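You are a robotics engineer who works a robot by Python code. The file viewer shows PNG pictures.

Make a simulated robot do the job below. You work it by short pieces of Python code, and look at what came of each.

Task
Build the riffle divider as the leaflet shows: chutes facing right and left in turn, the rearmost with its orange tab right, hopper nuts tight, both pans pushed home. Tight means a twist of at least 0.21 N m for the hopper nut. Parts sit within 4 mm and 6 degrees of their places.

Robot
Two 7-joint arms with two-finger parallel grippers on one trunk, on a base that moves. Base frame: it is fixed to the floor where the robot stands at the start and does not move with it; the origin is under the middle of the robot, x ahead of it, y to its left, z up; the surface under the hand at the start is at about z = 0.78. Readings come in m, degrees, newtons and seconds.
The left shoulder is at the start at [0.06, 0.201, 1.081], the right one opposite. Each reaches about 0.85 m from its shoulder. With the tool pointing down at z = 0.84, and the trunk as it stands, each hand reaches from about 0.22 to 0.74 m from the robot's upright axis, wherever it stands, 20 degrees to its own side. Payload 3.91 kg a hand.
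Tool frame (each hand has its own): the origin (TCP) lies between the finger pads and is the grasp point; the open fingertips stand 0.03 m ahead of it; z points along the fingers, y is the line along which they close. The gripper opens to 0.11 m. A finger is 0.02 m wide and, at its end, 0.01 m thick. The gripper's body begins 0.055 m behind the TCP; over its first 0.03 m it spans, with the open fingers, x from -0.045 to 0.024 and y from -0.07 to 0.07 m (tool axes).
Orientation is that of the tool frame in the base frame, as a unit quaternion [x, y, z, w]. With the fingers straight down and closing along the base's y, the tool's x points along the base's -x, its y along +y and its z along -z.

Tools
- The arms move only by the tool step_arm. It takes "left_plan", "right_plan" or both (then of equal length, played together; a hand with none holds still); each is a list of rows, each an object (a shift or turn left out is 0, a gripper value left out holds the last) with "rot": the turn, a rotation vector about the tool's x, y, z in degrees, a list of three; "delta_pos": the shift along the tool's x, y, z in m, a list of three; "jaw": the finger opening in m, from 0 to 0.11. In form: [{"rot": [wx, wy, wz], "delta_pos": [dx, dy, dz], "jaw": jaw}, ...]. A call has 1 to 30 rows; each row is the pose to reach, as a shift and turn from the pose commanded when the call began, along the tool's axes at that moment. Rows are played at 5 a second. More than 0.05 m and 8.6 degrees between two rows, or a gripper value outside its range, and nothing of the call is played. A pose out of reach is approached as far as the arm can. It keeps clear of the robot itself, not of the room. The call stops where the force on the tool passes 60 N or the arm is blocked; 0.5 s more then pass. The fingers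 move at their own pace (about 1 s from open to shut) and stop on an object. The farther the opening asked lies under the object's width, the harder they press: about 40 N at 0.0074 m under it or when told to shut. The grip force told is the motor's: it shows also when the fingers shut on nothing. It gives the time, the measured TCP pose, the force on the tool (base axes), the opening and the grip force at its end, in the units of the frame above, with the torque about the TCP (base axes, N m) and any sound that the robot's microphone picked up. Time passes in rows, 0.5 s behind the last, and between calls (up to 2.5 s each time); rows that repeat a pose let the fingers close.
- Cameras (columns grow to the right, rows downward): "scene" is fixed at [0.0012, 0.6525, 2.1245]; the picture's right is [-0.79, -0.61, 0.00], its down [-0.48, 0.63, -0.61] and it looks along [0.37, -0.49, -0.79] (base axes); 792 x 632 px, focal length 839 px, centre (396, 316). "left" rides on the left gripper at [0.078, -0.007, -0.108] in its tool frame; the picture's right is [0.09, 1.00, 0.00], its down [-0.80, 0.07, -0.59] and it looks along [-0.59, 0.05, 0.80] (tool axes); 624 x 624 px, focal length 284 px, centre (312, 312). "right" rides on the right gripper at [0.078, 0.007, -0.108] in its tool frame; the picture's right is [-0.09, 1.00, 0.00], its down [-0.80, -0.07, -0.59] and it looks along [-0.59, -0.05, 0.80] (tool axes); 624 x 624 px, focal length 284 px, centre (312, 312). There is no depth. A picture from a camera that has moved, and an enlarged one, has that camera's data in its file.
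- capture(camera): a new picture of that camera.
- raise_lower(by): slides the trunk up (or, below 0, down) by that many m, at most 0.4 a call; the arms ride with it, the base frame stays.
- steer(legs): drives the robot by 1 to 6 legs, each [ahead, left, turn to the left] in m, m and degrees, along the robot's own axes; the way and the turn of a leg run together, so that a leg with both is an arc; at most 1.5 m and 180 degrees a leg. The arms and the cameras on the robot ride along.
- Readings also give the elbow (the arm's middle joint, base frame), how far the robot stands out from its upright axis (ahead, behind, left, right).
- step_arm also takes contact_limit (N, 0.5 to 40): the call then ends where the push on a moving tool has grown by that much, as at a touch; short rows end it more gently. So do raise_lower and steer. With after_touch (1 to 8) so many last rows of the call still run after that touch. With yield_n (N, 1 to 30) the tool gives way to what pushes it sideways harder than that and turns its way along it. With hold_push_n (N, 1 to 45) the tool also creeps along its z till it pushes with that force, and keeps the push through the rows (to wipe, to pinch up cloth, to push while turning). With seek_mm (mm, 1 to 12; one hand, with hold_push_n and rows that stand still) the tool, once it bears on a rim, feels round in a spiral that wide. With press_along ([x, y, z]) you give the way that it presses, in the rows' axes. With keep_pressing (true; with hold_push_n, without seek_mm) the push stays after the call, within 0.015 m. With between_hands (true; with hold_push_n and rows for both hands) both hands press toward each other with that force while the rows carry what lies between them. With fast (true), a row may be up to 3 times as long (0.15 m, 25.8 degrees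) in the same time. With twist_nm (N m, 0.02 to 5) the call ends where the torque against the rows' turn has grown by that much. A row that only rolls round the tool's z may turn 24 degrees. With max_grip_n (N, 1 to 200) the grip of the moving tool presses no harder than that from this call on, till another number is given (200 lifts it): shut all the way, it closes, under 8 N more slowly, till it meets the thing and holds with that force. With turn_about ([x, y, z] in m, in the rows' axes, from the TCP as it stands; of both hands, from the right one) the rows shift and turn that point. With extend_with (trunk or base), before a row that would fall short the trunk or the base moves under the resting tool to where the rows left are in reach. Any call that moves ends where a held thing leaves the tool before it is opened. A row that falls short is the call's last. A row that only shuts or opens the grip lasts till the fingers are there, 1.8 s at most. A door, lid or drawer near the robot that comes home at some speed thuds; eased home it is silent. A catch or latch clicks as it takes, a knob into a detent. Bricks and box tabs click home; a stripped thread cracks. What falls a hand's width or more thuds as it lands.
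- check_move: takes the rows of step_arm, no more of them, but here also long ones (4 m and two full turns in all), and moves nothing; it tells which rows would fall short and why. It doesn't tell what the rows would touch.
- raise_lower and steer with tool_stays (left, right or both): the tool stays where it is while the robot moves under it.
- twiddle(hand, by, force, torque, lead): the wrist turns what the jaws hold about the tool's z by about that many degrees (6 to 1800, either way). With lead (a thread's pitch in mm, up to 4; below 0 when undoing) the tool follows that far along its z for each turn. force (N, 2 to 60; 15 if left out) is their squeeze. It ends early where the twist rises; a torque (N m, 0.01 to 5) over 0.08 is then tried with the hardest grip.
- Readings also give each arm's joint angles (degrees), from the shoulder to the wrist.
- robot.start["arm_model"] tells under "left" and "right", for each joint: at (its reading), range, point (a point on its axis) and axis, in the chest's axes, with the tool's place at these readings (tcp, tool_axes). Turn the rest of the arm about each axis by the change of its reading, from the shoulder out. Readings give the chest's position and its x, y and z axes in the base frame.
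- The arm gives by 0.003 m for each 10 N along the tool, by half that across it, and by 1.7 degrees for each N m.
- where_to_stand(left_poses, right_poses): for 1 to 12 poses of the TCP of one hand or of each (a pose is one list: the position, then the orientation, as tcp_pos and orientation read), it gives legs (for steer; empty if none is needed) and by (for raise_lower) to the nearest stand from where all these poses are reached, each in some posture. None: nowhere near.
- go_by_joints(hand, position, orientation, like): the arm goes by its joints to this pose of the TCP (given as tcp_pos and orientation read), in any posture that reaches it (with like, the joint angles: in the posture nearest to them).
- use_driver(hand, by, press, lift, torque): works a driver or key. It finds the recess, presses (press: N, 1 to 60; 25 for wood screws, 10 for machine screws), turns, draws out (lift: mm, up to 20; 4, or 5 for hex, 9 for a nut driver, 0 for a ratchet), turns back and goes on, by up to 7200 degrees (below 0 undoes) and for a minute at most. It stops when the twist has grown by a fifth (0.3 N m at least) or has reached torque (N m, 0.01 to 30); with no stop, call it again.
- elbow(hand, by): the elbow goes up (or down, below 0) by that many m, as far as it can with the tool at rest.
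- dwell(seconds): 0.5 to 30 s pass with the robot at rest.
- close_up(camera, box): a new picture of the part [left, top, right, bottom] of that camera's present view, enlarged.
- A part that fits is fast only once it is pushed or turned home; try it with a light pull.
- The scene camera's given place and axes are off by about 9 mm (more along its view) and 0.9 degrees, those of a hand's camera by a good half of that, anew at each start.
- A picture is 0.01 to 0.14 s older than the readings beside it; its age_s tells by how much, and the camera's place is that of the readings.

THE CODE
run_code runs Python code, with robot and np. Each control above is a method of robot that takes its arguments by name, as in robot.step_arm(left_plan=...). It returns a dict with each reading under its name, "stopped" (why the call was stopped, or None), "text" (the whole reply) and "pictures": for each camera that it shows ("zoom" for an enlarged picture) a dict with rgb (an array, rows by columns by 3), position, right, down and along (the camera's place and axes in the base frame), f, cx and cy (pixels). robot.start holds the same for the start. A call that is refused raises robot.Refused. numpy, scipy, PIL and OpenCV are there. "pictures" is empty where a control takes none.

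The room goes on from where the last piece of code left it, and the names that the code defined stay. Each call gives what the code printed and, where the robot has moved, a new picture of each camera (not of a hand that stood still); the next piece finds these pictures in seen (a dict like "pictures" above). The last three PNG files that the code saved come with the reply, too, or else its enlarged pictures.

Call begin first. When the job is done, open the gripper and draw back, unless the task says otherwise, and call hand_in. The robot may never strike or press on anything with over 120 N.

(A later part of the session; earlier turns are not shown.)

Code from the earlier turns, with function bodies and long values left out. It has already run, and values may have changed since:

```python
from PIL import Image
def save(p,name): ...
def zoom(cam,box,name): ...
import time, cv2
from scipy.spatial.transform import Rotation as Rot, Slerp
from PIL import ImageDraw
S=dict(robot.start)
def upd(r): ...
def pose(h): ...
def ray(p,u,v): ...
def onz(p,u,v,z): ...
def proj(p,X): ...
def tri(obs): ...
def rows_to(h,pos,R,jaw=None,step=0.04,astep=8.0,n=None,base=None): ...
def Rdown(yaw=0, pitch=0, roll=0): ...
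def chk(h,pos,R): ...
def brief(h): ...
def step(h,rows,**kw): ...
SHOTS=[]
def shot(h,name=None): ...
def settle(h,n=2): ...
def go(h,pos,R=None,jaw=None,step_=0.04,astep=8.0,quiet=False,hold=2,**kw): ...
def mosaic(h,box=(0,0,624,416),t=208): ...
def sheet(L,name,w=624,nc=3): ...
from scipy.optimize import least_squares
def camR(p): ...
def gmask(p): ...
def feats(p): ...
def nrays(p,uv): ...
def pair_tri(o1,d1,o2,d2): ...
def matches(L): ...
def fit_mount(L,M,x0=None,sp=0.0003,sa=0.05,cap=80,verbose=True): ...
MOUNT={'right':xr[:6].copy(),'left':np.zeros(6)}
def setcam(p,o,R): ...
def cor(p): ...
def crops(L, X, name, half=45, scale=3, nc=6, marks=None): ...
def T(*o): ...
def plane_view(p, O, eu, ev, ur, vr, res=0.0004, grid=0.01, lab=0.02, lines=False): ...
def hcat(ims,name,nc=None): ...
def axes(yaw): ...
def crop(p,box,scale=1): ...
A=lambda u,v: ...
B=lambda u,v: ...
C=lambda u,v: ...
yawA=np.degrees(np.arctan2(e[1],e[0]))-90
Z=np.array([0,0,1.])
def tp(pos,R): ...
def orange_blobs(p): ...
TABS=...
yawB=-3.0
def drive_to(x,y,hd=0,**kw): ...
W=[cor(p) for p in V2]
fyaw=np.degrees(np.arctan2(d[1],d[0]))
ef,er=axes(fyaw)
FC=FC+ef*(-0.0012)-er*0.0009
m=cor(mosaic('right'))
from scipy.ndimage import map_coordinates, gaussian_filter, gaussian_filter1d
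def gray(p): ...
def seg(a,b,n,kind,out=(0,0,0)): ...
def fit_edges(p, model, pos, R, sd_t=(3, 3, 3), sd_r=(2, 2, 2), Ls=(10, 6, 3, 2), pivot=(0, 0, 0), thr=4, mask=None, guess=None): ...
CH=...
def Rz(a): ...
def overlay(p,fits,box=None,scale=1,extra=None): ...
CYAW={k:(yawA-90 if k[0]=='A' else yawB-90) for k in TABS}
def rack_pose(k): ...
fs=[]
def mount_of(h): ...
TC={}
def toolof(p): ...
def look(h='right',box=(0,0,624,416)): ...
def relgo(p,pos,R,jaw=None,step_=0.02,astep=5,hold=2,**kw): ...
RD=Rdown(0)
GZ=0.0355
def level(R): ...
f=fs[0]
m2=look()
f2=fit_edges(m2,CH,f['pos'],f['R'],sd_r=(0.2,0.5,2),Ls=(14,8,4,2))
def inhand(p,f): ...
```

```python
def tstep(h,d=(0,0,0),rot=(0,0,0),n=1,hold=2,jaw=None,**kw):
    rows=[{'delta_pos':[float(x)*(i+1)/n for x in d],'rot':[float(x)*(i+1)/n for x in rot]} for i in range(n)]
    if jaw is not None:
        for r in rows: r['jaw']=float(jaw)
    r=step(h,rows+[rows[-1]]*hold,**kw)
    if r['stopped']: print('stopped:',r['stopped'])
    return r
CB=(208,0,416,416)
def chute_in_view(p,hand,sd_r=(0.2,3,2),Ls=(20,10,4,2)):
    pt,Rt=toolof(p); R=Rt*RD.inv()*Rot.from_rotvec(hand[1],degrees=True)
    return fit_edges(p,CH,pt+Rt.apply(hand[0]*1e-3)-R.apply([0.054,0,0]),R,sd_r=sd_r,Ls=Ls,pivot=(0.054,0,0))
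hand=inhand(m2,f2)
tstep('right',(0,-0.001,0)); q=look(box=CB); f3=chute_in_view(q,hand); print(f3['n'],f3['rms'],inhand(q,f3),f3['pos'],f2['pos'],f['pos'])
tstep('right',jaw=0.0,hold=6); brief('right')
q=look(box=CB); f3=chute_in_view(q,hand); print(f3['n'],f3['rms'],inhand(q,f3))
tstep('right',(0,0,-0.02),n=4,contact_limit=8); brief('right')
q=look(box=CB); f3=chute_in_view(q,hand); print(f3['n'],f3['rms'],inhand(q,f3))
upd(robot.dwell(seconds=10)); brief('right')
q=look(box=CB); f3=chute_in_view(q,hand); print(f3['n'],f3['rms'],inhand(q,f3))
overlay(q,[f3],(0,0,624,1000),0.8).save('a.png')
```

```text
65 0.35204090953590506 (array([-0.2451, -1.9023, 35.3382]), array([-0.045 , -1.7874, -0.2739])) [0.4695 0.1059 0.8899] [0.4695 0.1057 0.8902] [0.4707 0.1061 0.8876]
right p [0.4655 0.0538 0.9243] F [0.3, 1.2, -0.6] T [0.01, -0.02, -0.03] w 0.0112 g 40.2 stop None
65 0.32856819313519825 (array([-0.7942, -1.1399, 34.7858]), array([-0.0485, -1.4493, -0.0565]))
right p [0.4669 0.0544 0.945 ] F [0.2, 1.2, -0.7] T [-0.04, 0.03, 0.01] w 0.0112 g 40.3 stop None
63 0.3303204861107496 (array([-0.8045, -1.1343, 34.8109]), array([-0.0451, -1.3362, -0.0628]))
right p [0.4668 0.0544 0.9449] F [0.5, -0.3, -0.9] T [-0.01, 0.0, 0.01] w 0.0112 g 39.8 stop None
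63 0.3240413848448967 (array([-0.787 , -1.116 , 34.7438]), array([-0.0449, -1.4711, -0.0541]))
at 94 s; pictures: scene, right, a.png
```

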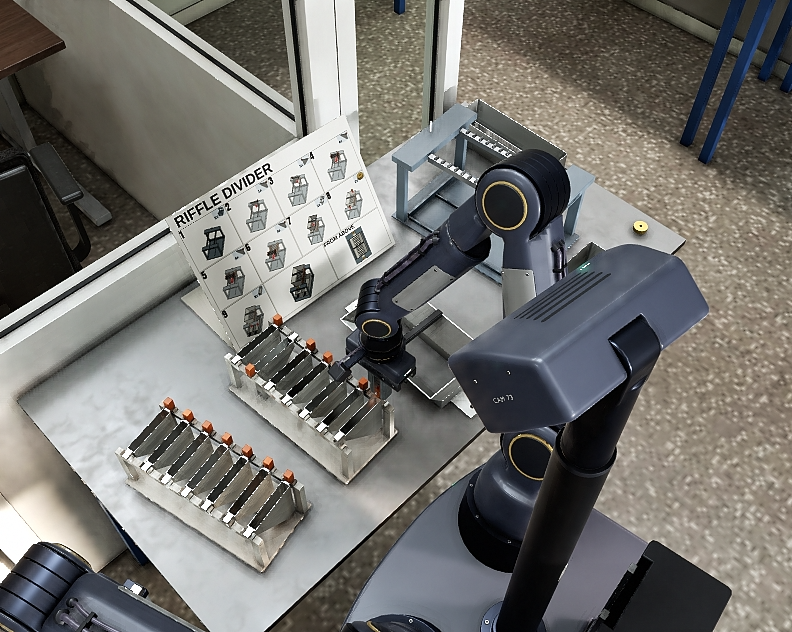

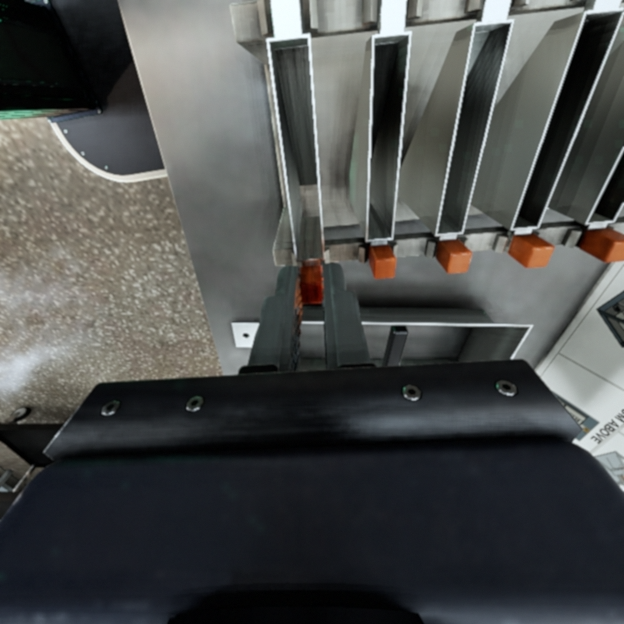

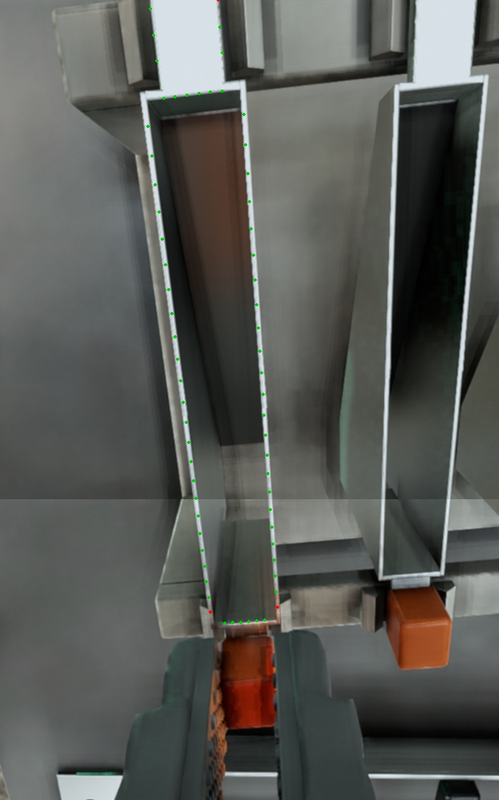

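```python
TC['right']=(TC['right'][0]+np.array([0,0.00113,0]),TC['right'][1])
HAND0=(np.array([0,0,35.5]),np.zeros(3))
for pp in (m2,q):
    ff=chute_in_view(pp,HAND0,sd_r=(0.05,0.02,2)); r_=ff['r']
    print(inhand(pp,ff),ff['rms'],[np.round(r_[a:b].mean(),2) for a,b in[(0,8),(8,16),(16,24),(24,32),(32,40),(40,48),(48,54),(54,60),(60,64),(64,68)]])
# small-step test, measured against the neighbour chute B1
def relB1():
    p=look(box=CB); pt,Rt=toolof(p); f=fit_edges(p,CH,fs[1]['pos'],fs[1]['R'],sd_r=(0.05,0.05,2),Ls=(20,10,4,2))
    return f['R'].inv().apply(pt-f['pos'])*1000,(f['R'].inv()*Rt*RD.inv()).as_rotvec(degrees=True)[2]
print(relB1())
for d in [(0,0,-0.01),(0,-0.001,0),(0,-0.001,0),(0,-0.001,0),(0,0.001,0),(0,0.001,0),(0,0.001,0),(0,0,-0.01),(0,0,0.01),(0,0,-0.01)]:
    tstep('right',d); a=relB1(); print(d,np.round(a[0],2),round(a[1],2),S['right_tcp_pos'],S['right_wrist_force'])
```

```text
(array([-0.604 , -0.8467, 36.1954]), array([ 0.0014, -0.0026, -0.3872])) 0.45470758600777433 [np.float64(-0.8), np.float64(0.07), np.float64(0.28), np.float64(0.52), np.float64(-0.04), np.float64(-0.23), np.float64(0.05), np.float64(0.1), np.float64(-0.54), np.float64(1.32)]
(array([-1.0513, -0.0362, 35.6089]), array([ 0.0013, -0.0023, -0.1333])) 0.4378498168895879 [np.float64(-0.7), np.float64(0.01), np.float64(0.29), np.float64(0.31), np.float64(-0.02), np.float64(-0.36), np.float64(0.04), np.float64(0.09), np.float64(-0.66), np.float64(1.28)]
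(array([ 53.0488, -41.7492,  55.4765]), np.float64(0.3679358733260857))
(0, 0, -0.01) [ 53.89 -41.61  64.9 ] 0.39 [0.4667, 0.0524, 0.9548] [-0.6, -0.3, -2.0]
(0, -0.001, 0) [ 53.85 -42.81  65.08] 0.35 [0.4663, 0.0529, 0.9538] [0.7, 0.2, -0.7]
(0, -0.001, 0) [ 53.84 -43.46  66.2 ] 0.36 [0.4661, 0.0539, 0.9563] [0.9, 0.6, -0.3]
(0, -0.001, 0) [ 54.01 -44.91  66.16] 0.38 [0.4641, 0.0526, 0.9558] [-0.6, -0.6, -0.6]
(0, 0.001, 0) [ 53.81 -43.8   66.47] 0.37 [0.4651, 0.0523, 0.9557] [0.0, -0.7, -0.3]
(0, 0.001, 0) [ 53.53 -42.77  65.54] 0.36 [0.4657, 0.0543, 0.9557] [-0.6, 0.1, -0.9]
(0, 0.001, 0) [ 53.29 -41.87  65.82] 0.36 [0.4681, 0.0532, 0.9548] [0.0, -0.1, -0.5]
(0, 0, -0.01) [ 53.08 -42.9   75.52] 0.33 [0.4663, 0.0538, 0.9656] [-1.0, -0.3, -1.2]
(0, 0, 0.01) [ 53.14 -42.19  64.81] 0.38 [0.4659, 0.0529, 0.9534] [-0.5, 1.4, -0.3]
(0, 0, -0.01) [ 52.82 -42.5   74.77] 0.38 [0.4663, 0.0544, 0.9636] [-0.7, -0.2, -0.3]
at 101 s; pictures: scene, right, 290_zoom.png, 292_zoom.png, 293_zoom.png
```

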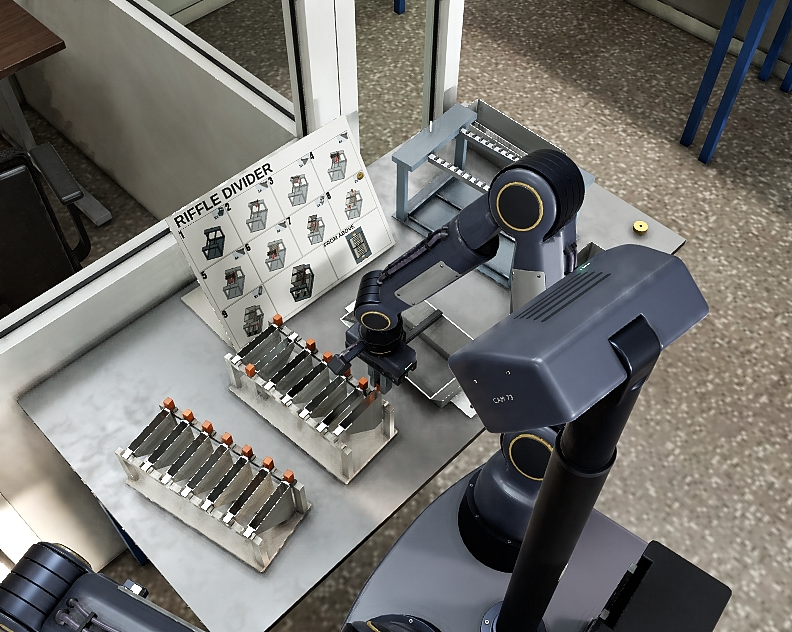

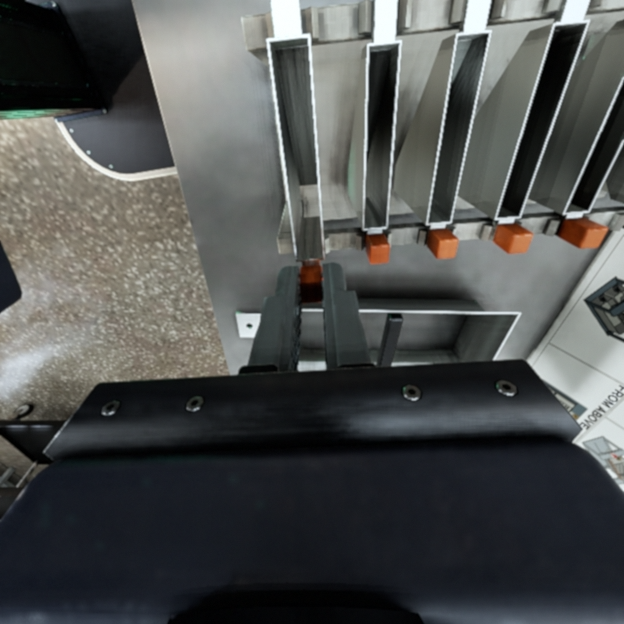

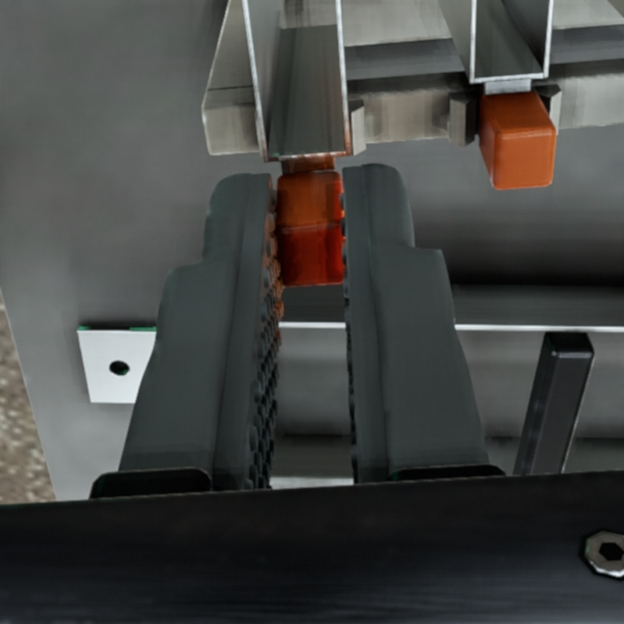

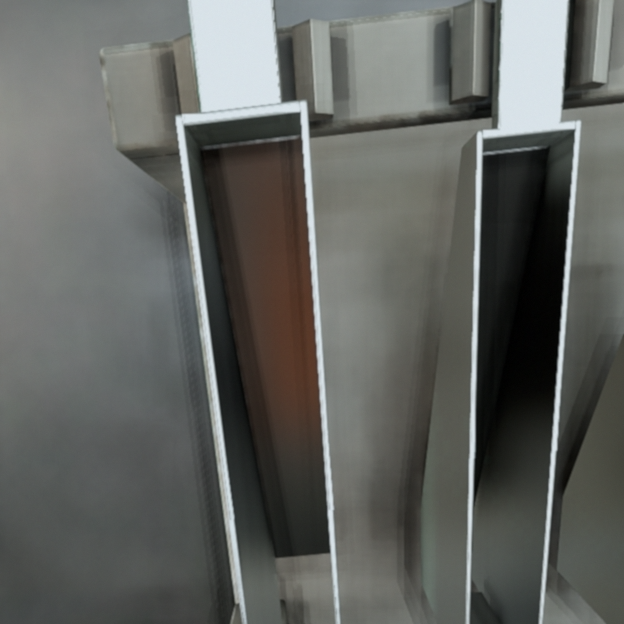

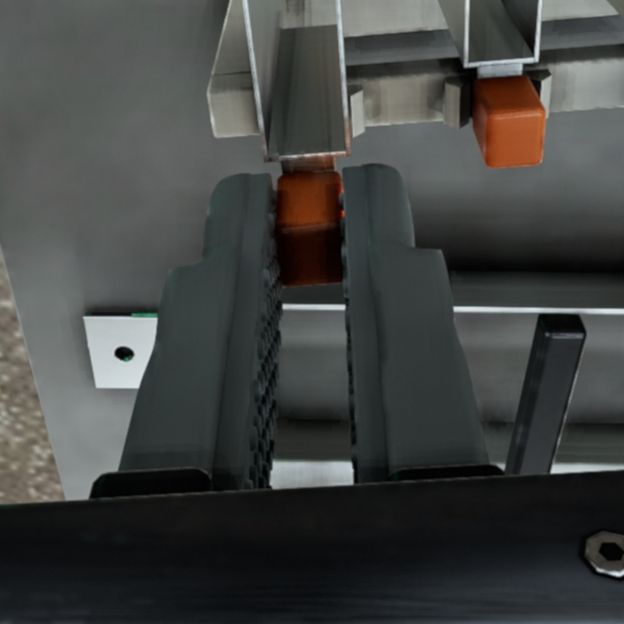

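```python
FP=dict(p=17.25,hw=2.6,L=121.2,bw=8.0,vi=47.0,vo=59.0)
FR=Rz(fyaw)
def slot_u(i): return (6.5-i)*FP['p']*1e-3   # i=0 is the rearmost
def frame_model(p,nfilled=0,FP=FP):
    c=FR.inv().apply(p['position']-FC)*1000; M=[];G=[]
    def add(s,g): M.extend(s); G.extend([g]*len(s))
    ulim=(7-nfilled)*FP['p']
    for s in(1,-1):
        for i in range(nfilled,14):
            u=slot_u(i)*1000
            add(seg((u-3,s*FP['vi'],0),(u+3,s*FP['vi'],0),2,1,(0,-s,0)),'in'); add(seg((u-3,s*FP['vo'],0),(u+3,s*FP['vo'],0),2,1,(0,s,0)),'out')
        for k in range(13):
            u=(k-6)*FP['p']
            if u>ulim+1: continue
            for e in(1,-1):
                if e*(c[0]-u)>-8 and not(e>0 and u>ulim-1): add(seg((u+e*FP['hw'],s*50,0),(u+e*FP['hw'],s*56,0),3,1,(-e,0,0)),'t%+d'%e)
    for e in(1,-1):
        if e*c[0]>FP['L']+2 or True:
            if not(e>0 and nfilled>0):
                add(seg((e*FP['L'],-40,FP['bw']),(e*FP['L'],40,FP['bw']),8,0,(-e,0,0)),'b%+d'%e)
        for s in(1,-1):
            add(seg((e*125,s*110,FP['bw']),(e*172,s*110,FP['bw']),5,0,(0,s,0)),'be')
        add(seg((e*(FP['L']+55),-100,FP['bw']),(e*(FP['L']+55),100,FP['bw']),12,0,(e,0,0)),'bo%+d'%e)
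    return M,np.array(G)
def vismask(p,closed=False,held=None):
    m=np.full(p['rgb'].shape[:2],255,np.uint8); s=3.0; ox=936-p['cx']
    if closed: poly=[(0,440),(100,372),(210,360),(262,262),(350,255),(405,355),(560,350),(624,440),(624,624),(0,624)]
    else: poly=[(0,440),(70,365),(100,365),(150,295),(190,262),(222,270),(222,310),(190,372),(470,358),(408,290),(410,248),(445,248),(530,345),(560,350),(624,440),(624,624),(0,624)]
    cv2.fillPoly(m,[(np.array(poly)*s-[ox,0]).astype(np.int32)],0)
    if held is not None:
        pts=np.array([(a,b,w) for a,w in[(-61,1),(-61,-6),(-46,-19),(24,-93),(46,-93),(61,-6),(61,21)] for b in(-9,9)])*1e-3
        cv2.fillConvexPoly(m,cv2.convexHull(proj(p,held['pos']+held['R'].apply(pts)).astype(np.int32)),0)
        m=cv2.erode(m,np.ones((13,13),np.uint8))
    H,Wd=m.shape
    return lambda uv: m[np.clip(uv[:,1].astype(int),0,H-1),np.clip(uv[:,0].astype(int),0,Wd-1)]>0
def fit_frame(p,nfilled=0,closed=False,held=None,Ls=(16,8,4,2),FP=FP):
    M,G=frame_model(p,nfilled,FP)
    pv=FR.inv().apply(p['position']-FC)
    f=fit_edges(p,M,FC,FR,sd_t=(2,2,2),sd_r=(0.12,0.12,0.4),Ls=Ls,mask=vismask(p,closed,held),thr=2.5,pivot=pv); f['G']=G
    return f
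def groups(f): return {g:(round(float(np.median(f['r'][f['ok']&(f['G']==g)])),2),int((f['ok']&(f['G']==g)).sum())) for g in sorted(set(f['G'].tolist())) if (f['ok']&(f['G']==g)).any()}
ff=[]
for p in W:
    f=fit_frame(p,Ls=(16,8,6)); ff.append(f); print(np.round(f['x'],2),f['n'],f['N'],round(f['rms'],2),groups(f))
overlay(W[4],[ff[4]],(0,0,1872,900),0.9).save('a.png')
```

```text
[-1.28  0.47 -0.16 -0.05 -0.11  0.  ] 224 256 1.14 {'b+1': (-0.01, 8), 'b-1': (1.92, 8), 'be': (-2.25, 5), 'bo+1': (3.04, 6), 'bo-1': (0.84, 10), 'in': (0.86, 54), 'out': (-0.46, 49), 't+1': (0.99, 36), 't-1': (0.46, 48)}
[-1.38 -0.53  1.   -0.11 -0.15 -0.01] 219 256 1.23 {'b+1': (2.51, 8), 'b-1': (0.41, 5), 'be': (-0.7, 7), 'bo+1': (0.36, 8), 'bo-1': (3.45, 3), 'in': (0.61, 52), 'out': (-0.24, 52), 't+1': (0.1, 72), 't-1': (2.01, 12)}
[ 1.09 -2.05 -0.38  0.03  0.06 -0.09] 177 256 0.86 {'b+1': (-0.86, 8), 'be': (-1.24, 2), 'bo+1': (-0.13, 12), 'in': (0.87, 43), 'out': (-0.26, 43), 't+1': (1.26, 21), 't-1': (0.52, 48)}
[ 0.34 -0.82  0.34  0.17  0.09 -0.08] 212 256 1.22 {'b+1': (0.55, 8), 'b-1': (0.5, 8), 'be': (-1.13, 7), 'bo+1': (0.37, 10), 'bo-1': (1.2, 2), 'in': (0.87, 53), 'out': (0.04, 52), 't+1': (0.37, 50), 't-1': (1.21, 22)}
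[ 2.99  0.25 -0.73  0.11  0.23 -0.02] 225 256 1.3 {'b+1': (-1.58, 8), 'b-1': (2.45, 7), 'be': (-1.3, 6), 'bo+1': (0.8, 5), 'bo-1': (0.02, 10), 'in': (0.67, 56), 'out': (0.23, 56), 't+1': (2.23, 19), 't-1': (-0.05, 58)}
at 101 s; pictures: a.png
```

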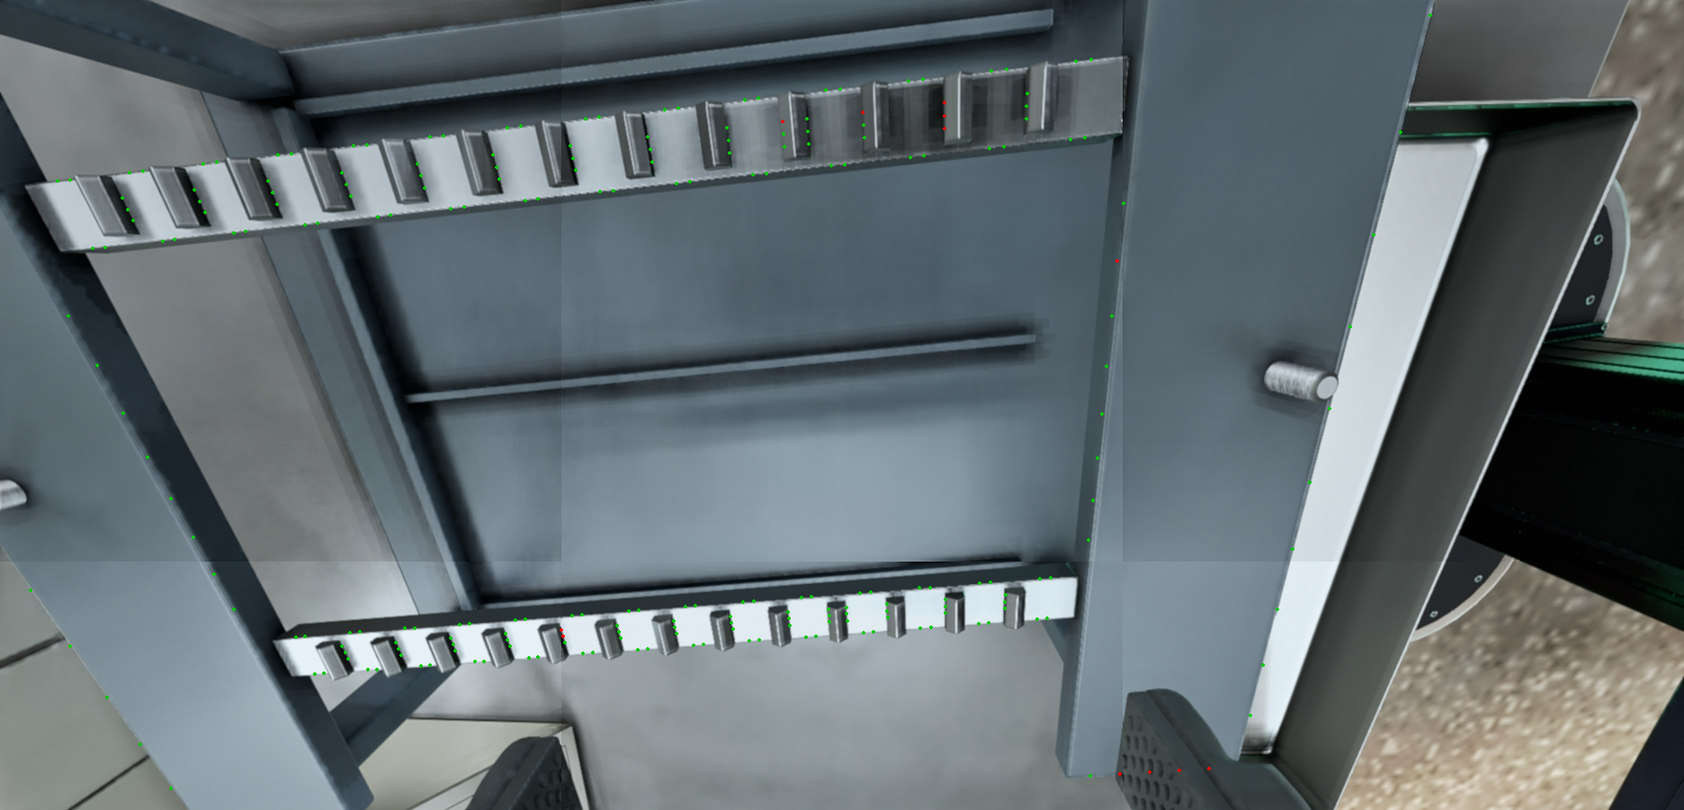

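```python
def cost(FPx):
    c=[]
    for p in W:
        f=fit_frame(p,Ls=(14,6,4),FP=FPx); c.append(np.mean(np.minimum(f['r'][f['ok']]**2,4)))
    return np.mean(c)
for rep in range(2):
    for k,vals in dict(hw=[2.6,2.8,3.0,3.2],p=[17.1,17.15,17.2,17.25,17.3],vi=[47,47.2,47.4],bw=[6,7,8,9],L=[120.5,121,121.5,122]).items():
        cs=[]
        for v in vals:
            FP[k]=v; cs.append(cost(FP))
        FP[k]=vals[int(np.argmin(cs))]
        if rep: print(k,np.round(cs,2),FP[k])
for p in W:
    f=fit_frame(p); print(np.round(f['x'],2),f['n'],round(f['rms'],2),f['pos'],groups(f))
Image.new('RGB',(8,8)).save('a.png')
```

```text
hw [0.62 0.42 0.55 0.88] 2.8
p [1.13 0.77 0.49 0.42 0.55] 17.25
vi [0.52 0.42 0.69] 47.2
bw [0.61 0.46 0.42 0.47] 8
L [0.43 0.42 0.42 0.52] 121
[-1.42 -0.06  0.04  0.07 -0.15  0.02] 212 0.54 [ 0.5995 -0.4838  0.954 ] {'b+1': (0.03, 8), 'b-1': (2.28, 3), 'be': (0.89, 3), 'bo+1': (-0.08, 2), 'bo-1': (0.14, 10), 'in': (-0.19, 54), 'out': (-0.22, 48), 't+1': (0.05, 36), 't-1': (0.04, 48)}
[-1.71 -0.73  1.05 -0.07 -0.18 -0.02] 209 0.42 [ 0.5993 -0.4849  0.9548] {'b+1': (-1.11, 1), 'b-1': (0.74, 5), 'be': (-0.58, 7), 'bo+1': (-1.19, 8), 'bo-1': (-0.0, 2), 'in': (-0.32, 52), 'out': (-0.09, 50), 't+1': (0.02, 72), 't-1': (0.22, 12)}
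[ 1.12 -2.26 -0.21  0.08  0.07 -0.1 ] 177 0.38 [ 0.6011 -0.486   0.9538] {'b+1': (-0.63, 8), 'be': (-1.08, 2), 'bo+1': (-0.07, 12), 'in': (-0.17, 43), 'out': (-0.1, 43), 't+1': (0.05, 21), 't-1': (-0.13, 48)}
[-0.01 -0.36  0.53  0.07  0.02 -0.08] 204 0.57 [ 0.6003 -0.484   0.9546] {'b+1': (0.58, 6), 'b-1': (1.07, 8), 'be': (-1.42, 7), 'bo+1': (-0.55, 8), 'bo-1': (0.03, 2), 'in': (-0.16, 53), 'out': (-0.03, 52), 't+1': (0.08, 49), 't-1': (0.05, 19)}
[ 3.34  0.42 -0.79  0.07  0.26 -0.02] 211 0.72 [ 0.6027 -0.4834  0.953 ] {'b+1': (-1.44, 8), 'be': (-1.53, 6), 'bo+1': (0.21, 5), 'bo-1': (-2.01, 10), 'in': (-0.16, 56), 'out': (0.06, 56), 't+1': (0.17, 14), 't-1': (-0.2, 56)}
at 101 s; pictures: a.png
```

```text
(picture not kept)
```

```python
FC=np.array([0.6006,-0.4844,0.954]); FR=Rz(fyaw-0.04)
KST=(0.10,0.275); FST=(0.04,-0.28)
def slot_R(i): return Rz(-90 if i%2==0 else 90)
def slot_target(i,du=0,da=0,dw=0,fpos=None,fR=None):
    # chute pose for slot i; du forward, da toward the tab side, dw up (m)
    fpos=FC if fpos is None else fpos; fR=FR if fR is None else fR
    Rl=slot_R(i); return fpos+fR.apply(np.array([slot_u(i)+du,0,0.005+dw])+Rl.apply([da,0,0])),fR*Rl
def tool_for(cpos,cR,hand):
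    Rt=cR*Rot.from_rotvec(hand[1],degrees=True).inv()*RD
    return cpos+cR.apply([0.054,0,0])-Rt.apply(hand[0]*1e-3),Rt
def measure(i,nfilled=None,verbose=True):
    global HAND
    p=look(); c=chute_in_view(p,HAND,sd_r=(0.05,0.1,2),Ls=(14,8,4,2)); hnd=inhand(p,c)
    f=fit_frame(p,i if nfilled is None else nfilled,closed=True,held=c)
    cp,cR=slot_target(i,fpos=f['pos'],fR=f['R']); d=f['R'].inv().apply(c['pos']-cp)*1000; da=cR.inv().apply(c['pos']-cp)[0]*1000
    rv=(cR.inv()*c['R']).as_rotvec(degrees=True)
    if verbose: print(f"slot {i}: du {d[0]:.2f} da {da:.2f} dw {d[2]:.2f} rot(a,b,w) {np.round(rv,2)} | hand {np.round(hnd[0],1)} {np.round(hnd[1],2)} n{c['n']} rms{c['rms']:.2f} | frame {np.round(f['x'],1)} n{f['n']} rms{f['rms']:.2f} F {S['right_wrist_force']}")
    return dict(p=p,c=c,f=f,hand=hnd,du=d[0],da=da,dw=d[2],rv=rv,i=i)
def correct(M,du=0,da=0,dw=0,**kw):
    cp,cR=slot_target(M['i'],du*1e-3,da*1e-3,dw*1e-3,M['f']['pos'],M['f']['R'])
    return relgo(M['p'],*tool_for(cp,cR,M['hand']),**kw)
def show(M,name='a.png',scale=0.6): overlay(M['p'],[M['c'],M['f']],(0,0,1872,1000),scale).save(name)
q=look(box=CB); HAND=inhand(q,chute_in_view(q,HAND0,sd_r=(0.05,0.1,2))); print(HAND)
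tstep('right',(0.004,0,-0.02)); tstep('right',(0,0,-0.07),n=3); brief('right')
go('right',[0.52,0.05,1.15],Rdown(-93))
drive_to(*FST)
tp_,tR=tool_for(*slot_target(0,-0.02,-0.005,0.125),HAND); print(tp_)
go('right',[0.60,tp_[1]+0.005,1.14],tR); go('right',tp_,tR)
M=measure(0); show(M)
```

```text
(array([-1.051 , -0.0012, 35.6198]), array([ 0.0016, -0.0606, -0.103 ]))
right p [0.466  0.0569 1.0548] F [-0.7, 0.6, -1.3] T [-0.06, 0.04, 0.01] w 0.0112 g 39.6 stop None
right at [0.5232 0.0508 1.1503] err mm [3.2 0.8 0.3] deg [ 0.    0.16 -0.24] F [-0.1, -0.5, -1.4] w 0.0112
base [0.0375, -0.2769, 0.1] stop None t 107.5
[ 0.69   -0.5373  1.1196]
right at [ 0.5986 -0.5321  1.1387] err mm [-1.4  0.2 -1.3] deg [-0.15 -0.24  0.14] F [1.1, 0.4, -0.7] w 0.0112
right at [ 0.6902 -0.5361  1.1205] err mm [0.2 1.2 0.9] deg [ 0.03  0.4  -0.34] F [-0.4, 0.4, -1.0] w 0.0112
slot 0: du -16.88 da -5.60 dw 125.85 rot(a,b,w) [-0.48 -0.08 -0.2 ] | hand [-1.1  0.1 35.7] [ 0.   -0.11 -0.03] n65 rms0.76 | frame [-1.9 -0.1  0.4 -0.  -0.2 -0. ] n189 rms0.60 F [-0.4, 0.4, -1.0]
at 111 s; pictures: scene, right, left, a.png
```

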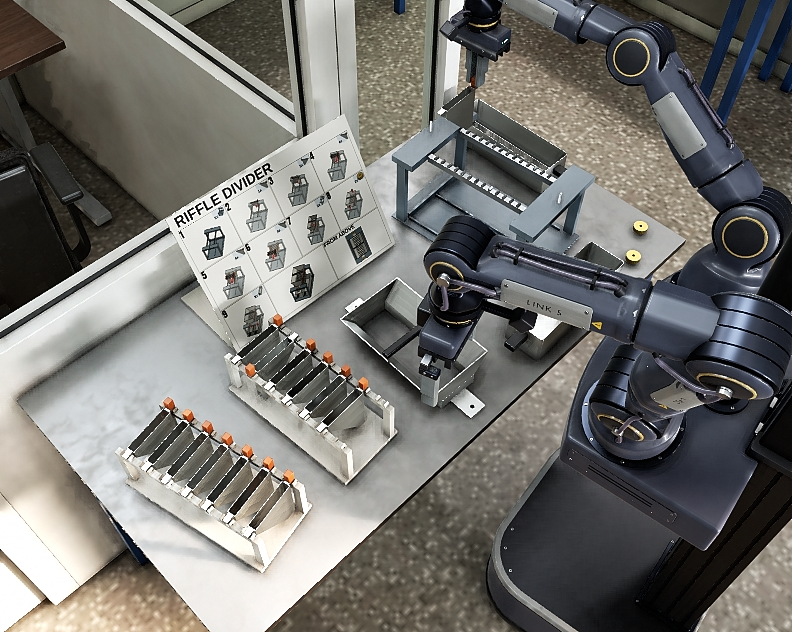

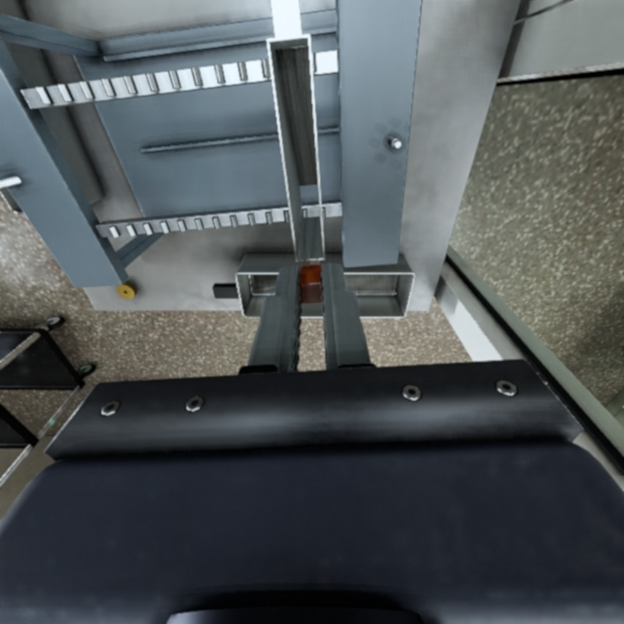

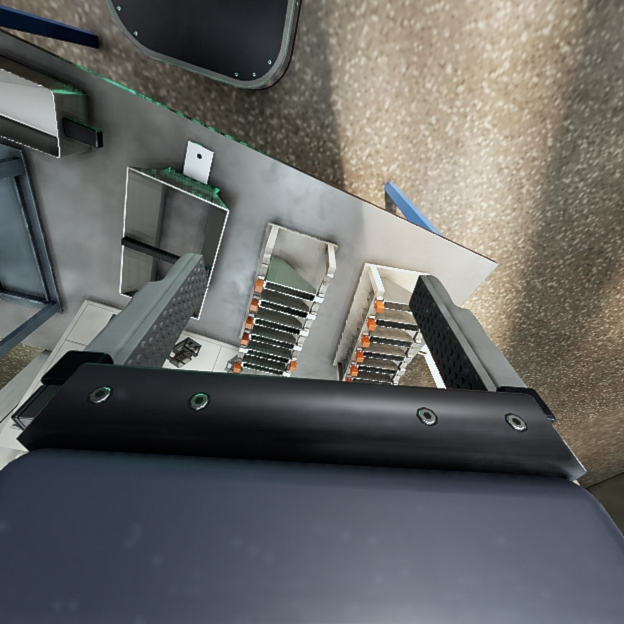

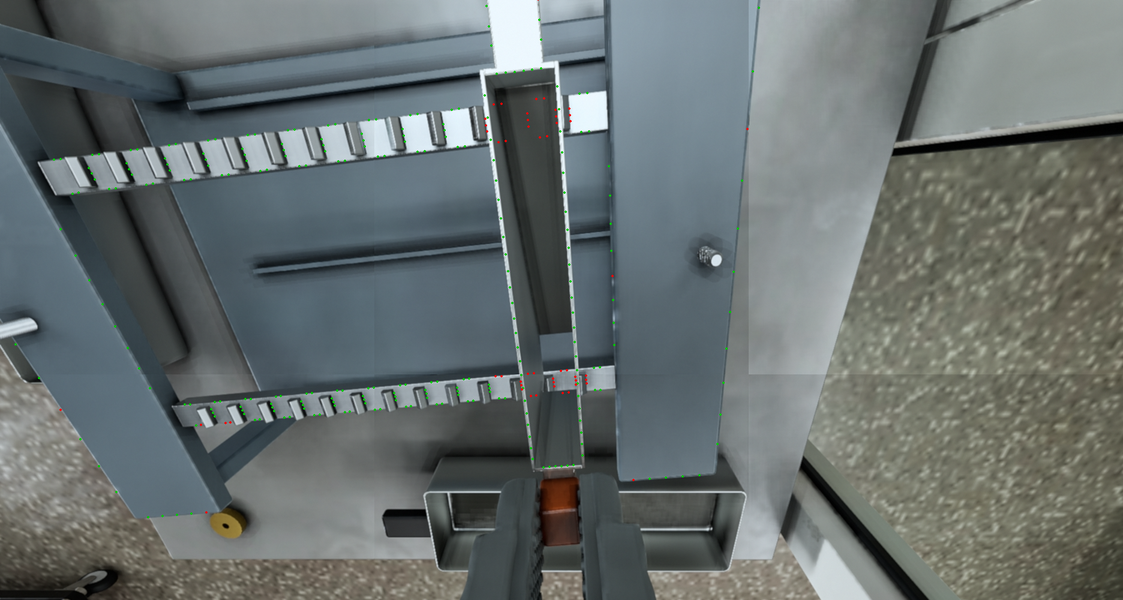

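```python
correct(M,du=-7,da=-5,dw=100); M=measure(0)
correct(M,du=-6,da=-4,dw=34,contact_limit=4); M=measure(0)
correct(M,du=-2,da=0,dw=30,contact_limit=4); M=measure(0)
correct(M,du=0,da=0,dw=12,contact_limit=4); M=measure(0)
show(M)
```

```text
slot 0: du -7.93 da -3.84 dw 99.18 rot(a,b,w) [-0.1   0.24  0.29] | hand [-1.1  0.1 35.7] [ 0.   -0.08 -0.06] n61 rms0.73 | frame [-2.   0.2  0.4  0.  -0.1  0. ] n181 rms0.68 F [-0.4, -0.6, -0.2]
slot 0: du -4.72 da -3.93 dw 32.57 rot(a,b,w) [0.05 0.06 0.05] | hand [-1.1  0.2 35.7] [ 0.   -0.11  0.02] n59 rms0.80 | frame [-2.9  0.7  1.5  0.  -0.1 -0. ] n146 rms0.55 F [0.1, -1.1, -0.8]
slot 0: du -3.16 da 0.62 dw 29.86 rot(a,b,w) [0.05 0.08 0.02] | hand [-1.1  0.1 35.7] [ 0.   -0.11 -0.03] n59 rms0.82 | frame [-3.5  2.   0.2  0.  -0.1  0.1] n140 rms0.65 F [0.1, 0.0, -1.2]
slot 0: du 1.30 da -0.17 dw 12.01 rot(a,b,w) [0.18 0.13 0.02] | hand [-1.1  0.2 35.6] [ 0.   -0.09 -0.  ] n62 rms0.69 | frame [-2.7  1.  -0.2 -0.  -0.   0. ] n119 rms0.38 F [0.0, 0.3, -0.8]
at 118 s; pictures: scene, right, a.png
```

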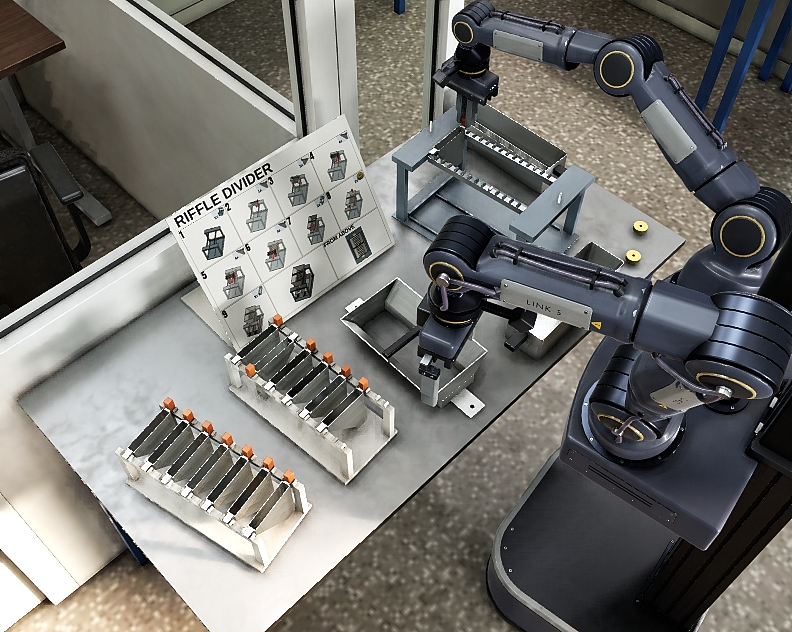

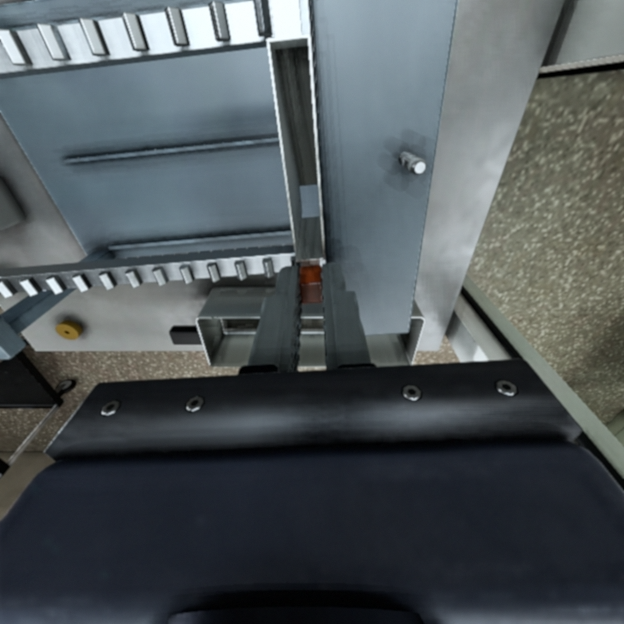

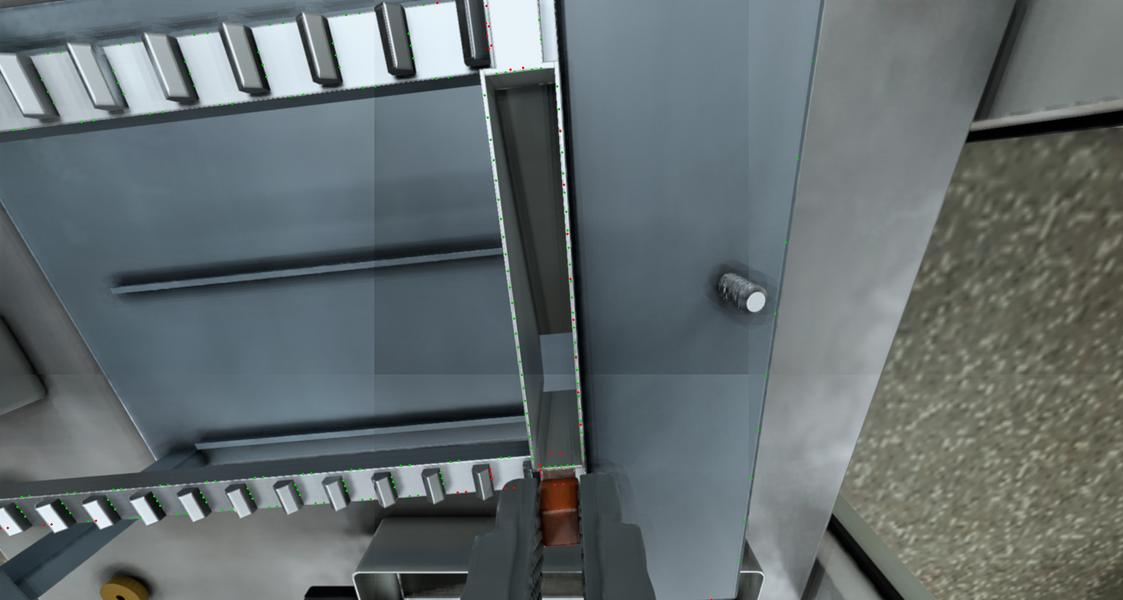

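```python
r=correct(M,du=0.4,da=0,dw=-1.0,step_=0.002,contact_limit=5); print(r['text'][:330]); brief('right')
M=measure(0); show(M)
```

```text
time: 119.5
left_tcp_pos: [0.3189, 0.0927, 1.2021]
left_orientation: [-0.086, 0.996, 0.001, 0.0]
left_wrist_force: [-0.5, 0.6, -1.0]
left_mean force: [0.45, 0.53, -0.29]
left_torque: [-0.01, -0.07, 0.01]
left_width: 0.1102
left_grip_force: 0.1
left_joint angles: [4.2, -15.1, -6.9, 105.5, -21.6, 85.7, 0.0]
left_elbow: [0.0122, 0.
right p [ 0.707  -0.543   0.9985] F [-0.1, -0.4, 1.8] T [-0.09, -0.03, 0.02] w 0.0112 g 40.1 stop None
slot 0: du -0.18 da 0.17 dw 1.96 rot(a,b,w) [ 0.12 -0.    0.06] | hand [-1.1  0.1 35.6] [ 0.   -0.1   0.01] n65 rms0.67 | frame [-2.6  2.   1.2 -0.  -0.2  0. ] n108 rms0.72 F [-0.1, -0.4, 1.8]
at 120 s; pictures: scene, right, a.png
```

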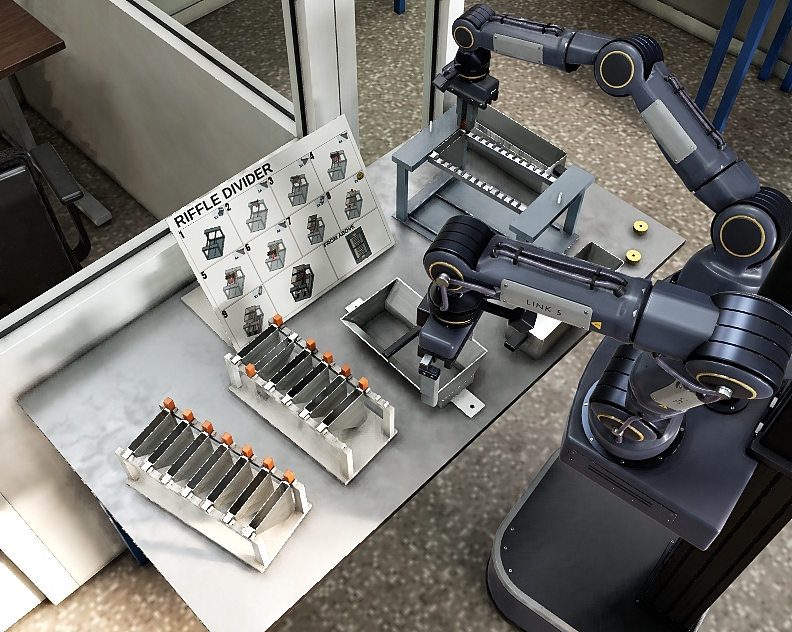

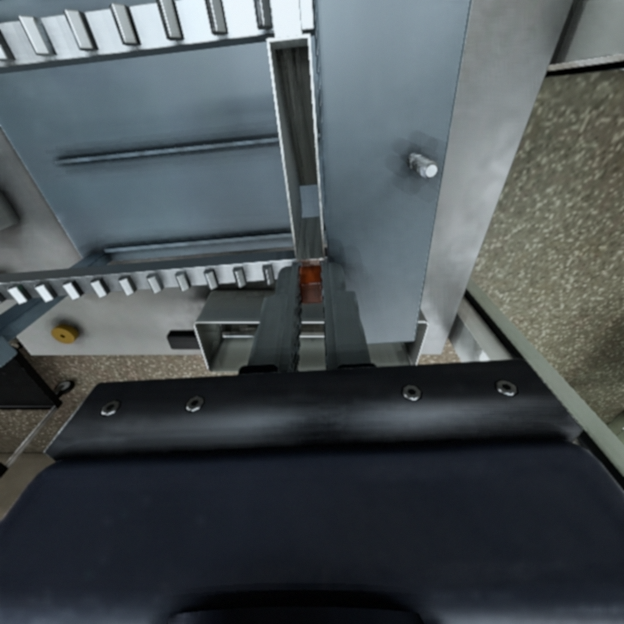

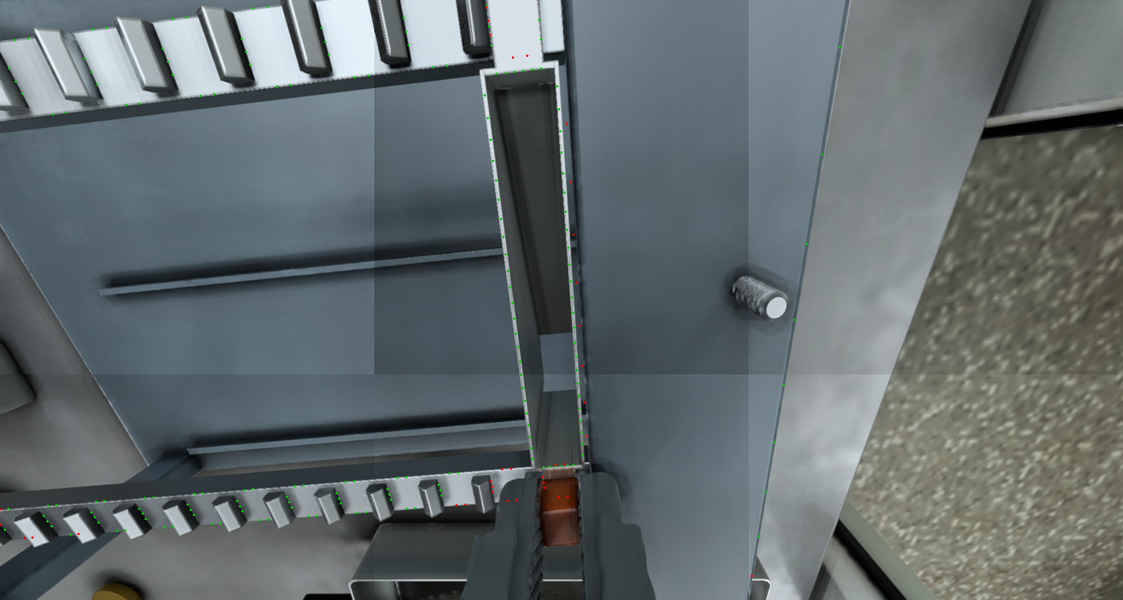

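```python
tstep('right',jaw=0.021,hold=5); brief('right')
def placed(i,p=None,idx=None):
    p=p or look(); f=fit_frame(p,i+1,closed=True); out=[]
    for j in (idx or [i]):
        cp,cR=slot_target(j,dw=0.0015,fpos=f['pos'],fR=f['R'])
        c=fit_edges(p,CH,cp,cR,sd_t=(2,1,2),sd_r=(0.05,0.5,1),Ls=(5,3,2)); out.append(c)
        cp,cR=slot_target(j,fpos=f['pos'],fR=f['R']); d=f['R'].inv().apply(c['pos']-cp)*1000
        print(f"  seated {j}: du {d[0]:.2f} dv {d[1]:.2f} dw {d[2]:.2f} rot {np.round((cR.inv()*c['R']).as_rotvec(degrees=True),2)} n{c['n']} rms{c['rms']:.2f} | frame {np.round(f['x'],1)} n{f['n']} rms{f['rms']:.2f}")
    return dict(p=p,c=out[0],f=f,all=out)
Q=placed(0)
tstep('right',(0,0,-0.05),n=4,contact_limit=5); brief('right')
Q=placed(0); show(Q)
```

```text
right p [ 0.7062 -0.5427  0.9954] F [-0.6, -0.6, 0.1] T [0.02, 0.02, -0.05] w 0.0212 g 0.1 stop None
  seated 0: du 0.16 dv 0.00 dw 1.72 rot [ 0.   -0.59 -0.36] n62 rms0.60 | frame [-2.4  0.5  0.6 -0.1 -0.2 -0. ] n105 rms0.76
right p [ 0.7063 -0.5409  1.0465] F [-0.3, 0.0, 0.8] T [-0.01, 0.02, -0.02] w 0.0212 g 0.0 stop None
  seated 0: du 0.16 dv -0.14 dw 2.89 rot [ 0.    0.45 -0.46] n67 rms0.39 | frame [-2.7  1.6 -0.1 -0.1 -0.1 -0. ] n160 rms0.42
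at 124 s; pictures: scene, right, a.png
```

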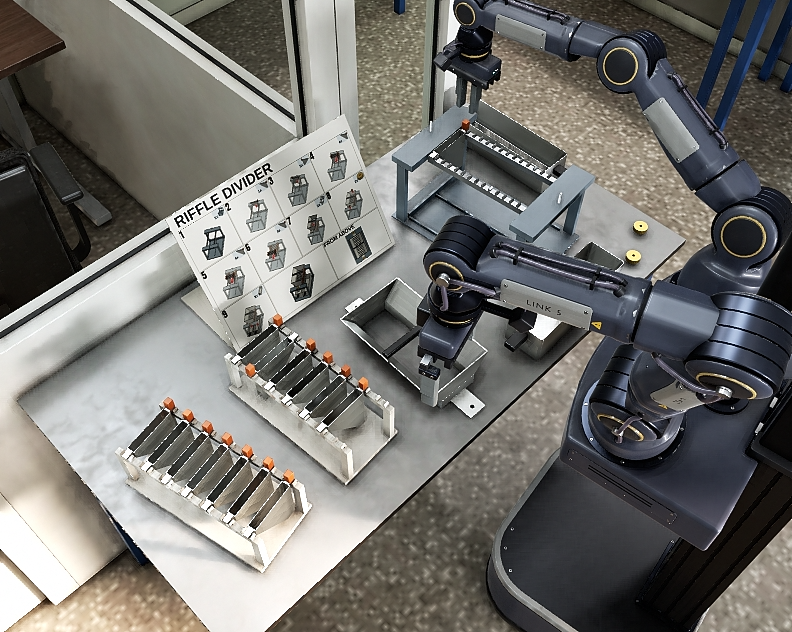

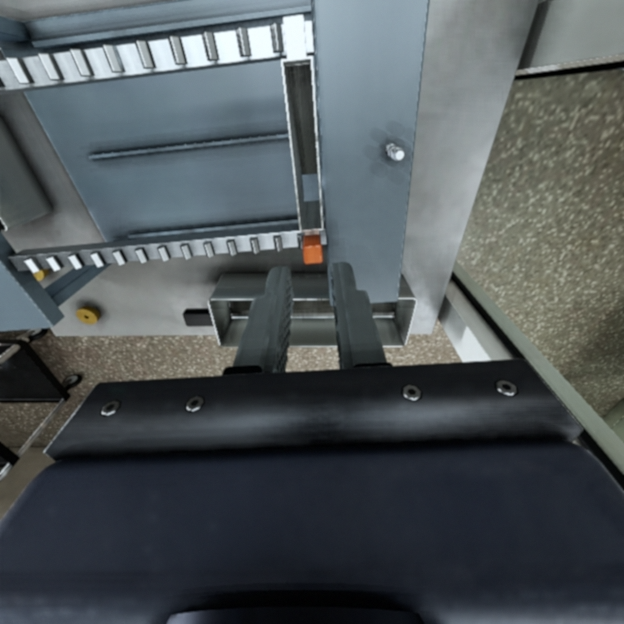

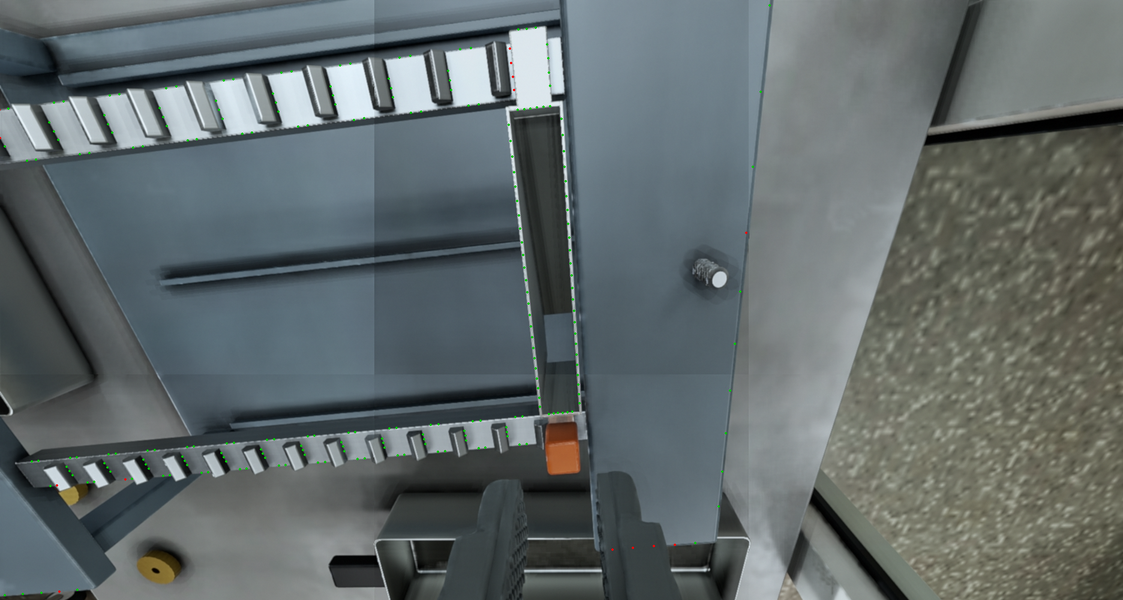

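```python
go('right',[0.66,-0.50,1.07],Rdown(-50),jaw=0.06)
go('right',[0.62,-0.487,1.02],Rdown(-3,5),jaw=0.10)
p=look(); f=fit_frame(p,1); print(f['x'],f['n'],f['rms'])
cp,cR=slot_target(0,fpos=f['pos'],fR=f['R'])
o=f['pos']+f['R'].apply([slot_u(0)-0.005,0,0])
plane_view(p,o,er,Z,(-0.075,0.075),(-0.025,0.035),res=0.0001,lines=False,grid=0.002,lab=0.01).save('a.png')
```

```text
right at [ 0.661  -0.5008  1.0683] err mm [ 1.  -0.8 -1.7] deg [-0.2  -0.16  0.1 ] F [0.0, -0.2, -0.1] w 0.0601
right at [ 0.6197 -0.4871  1.0203] err mm [-0.3 -0.1  0.3] deg [ 0.14  0.18 -0.09] F [-0.2, -0.2, 0.3] w 0.1002
[ 0.7599 -0.6469  0.612   0.1201 -0.0194 -0.0686] 161 0.3967075481699636
at 127 s; pictures: scene, right, a.png
```

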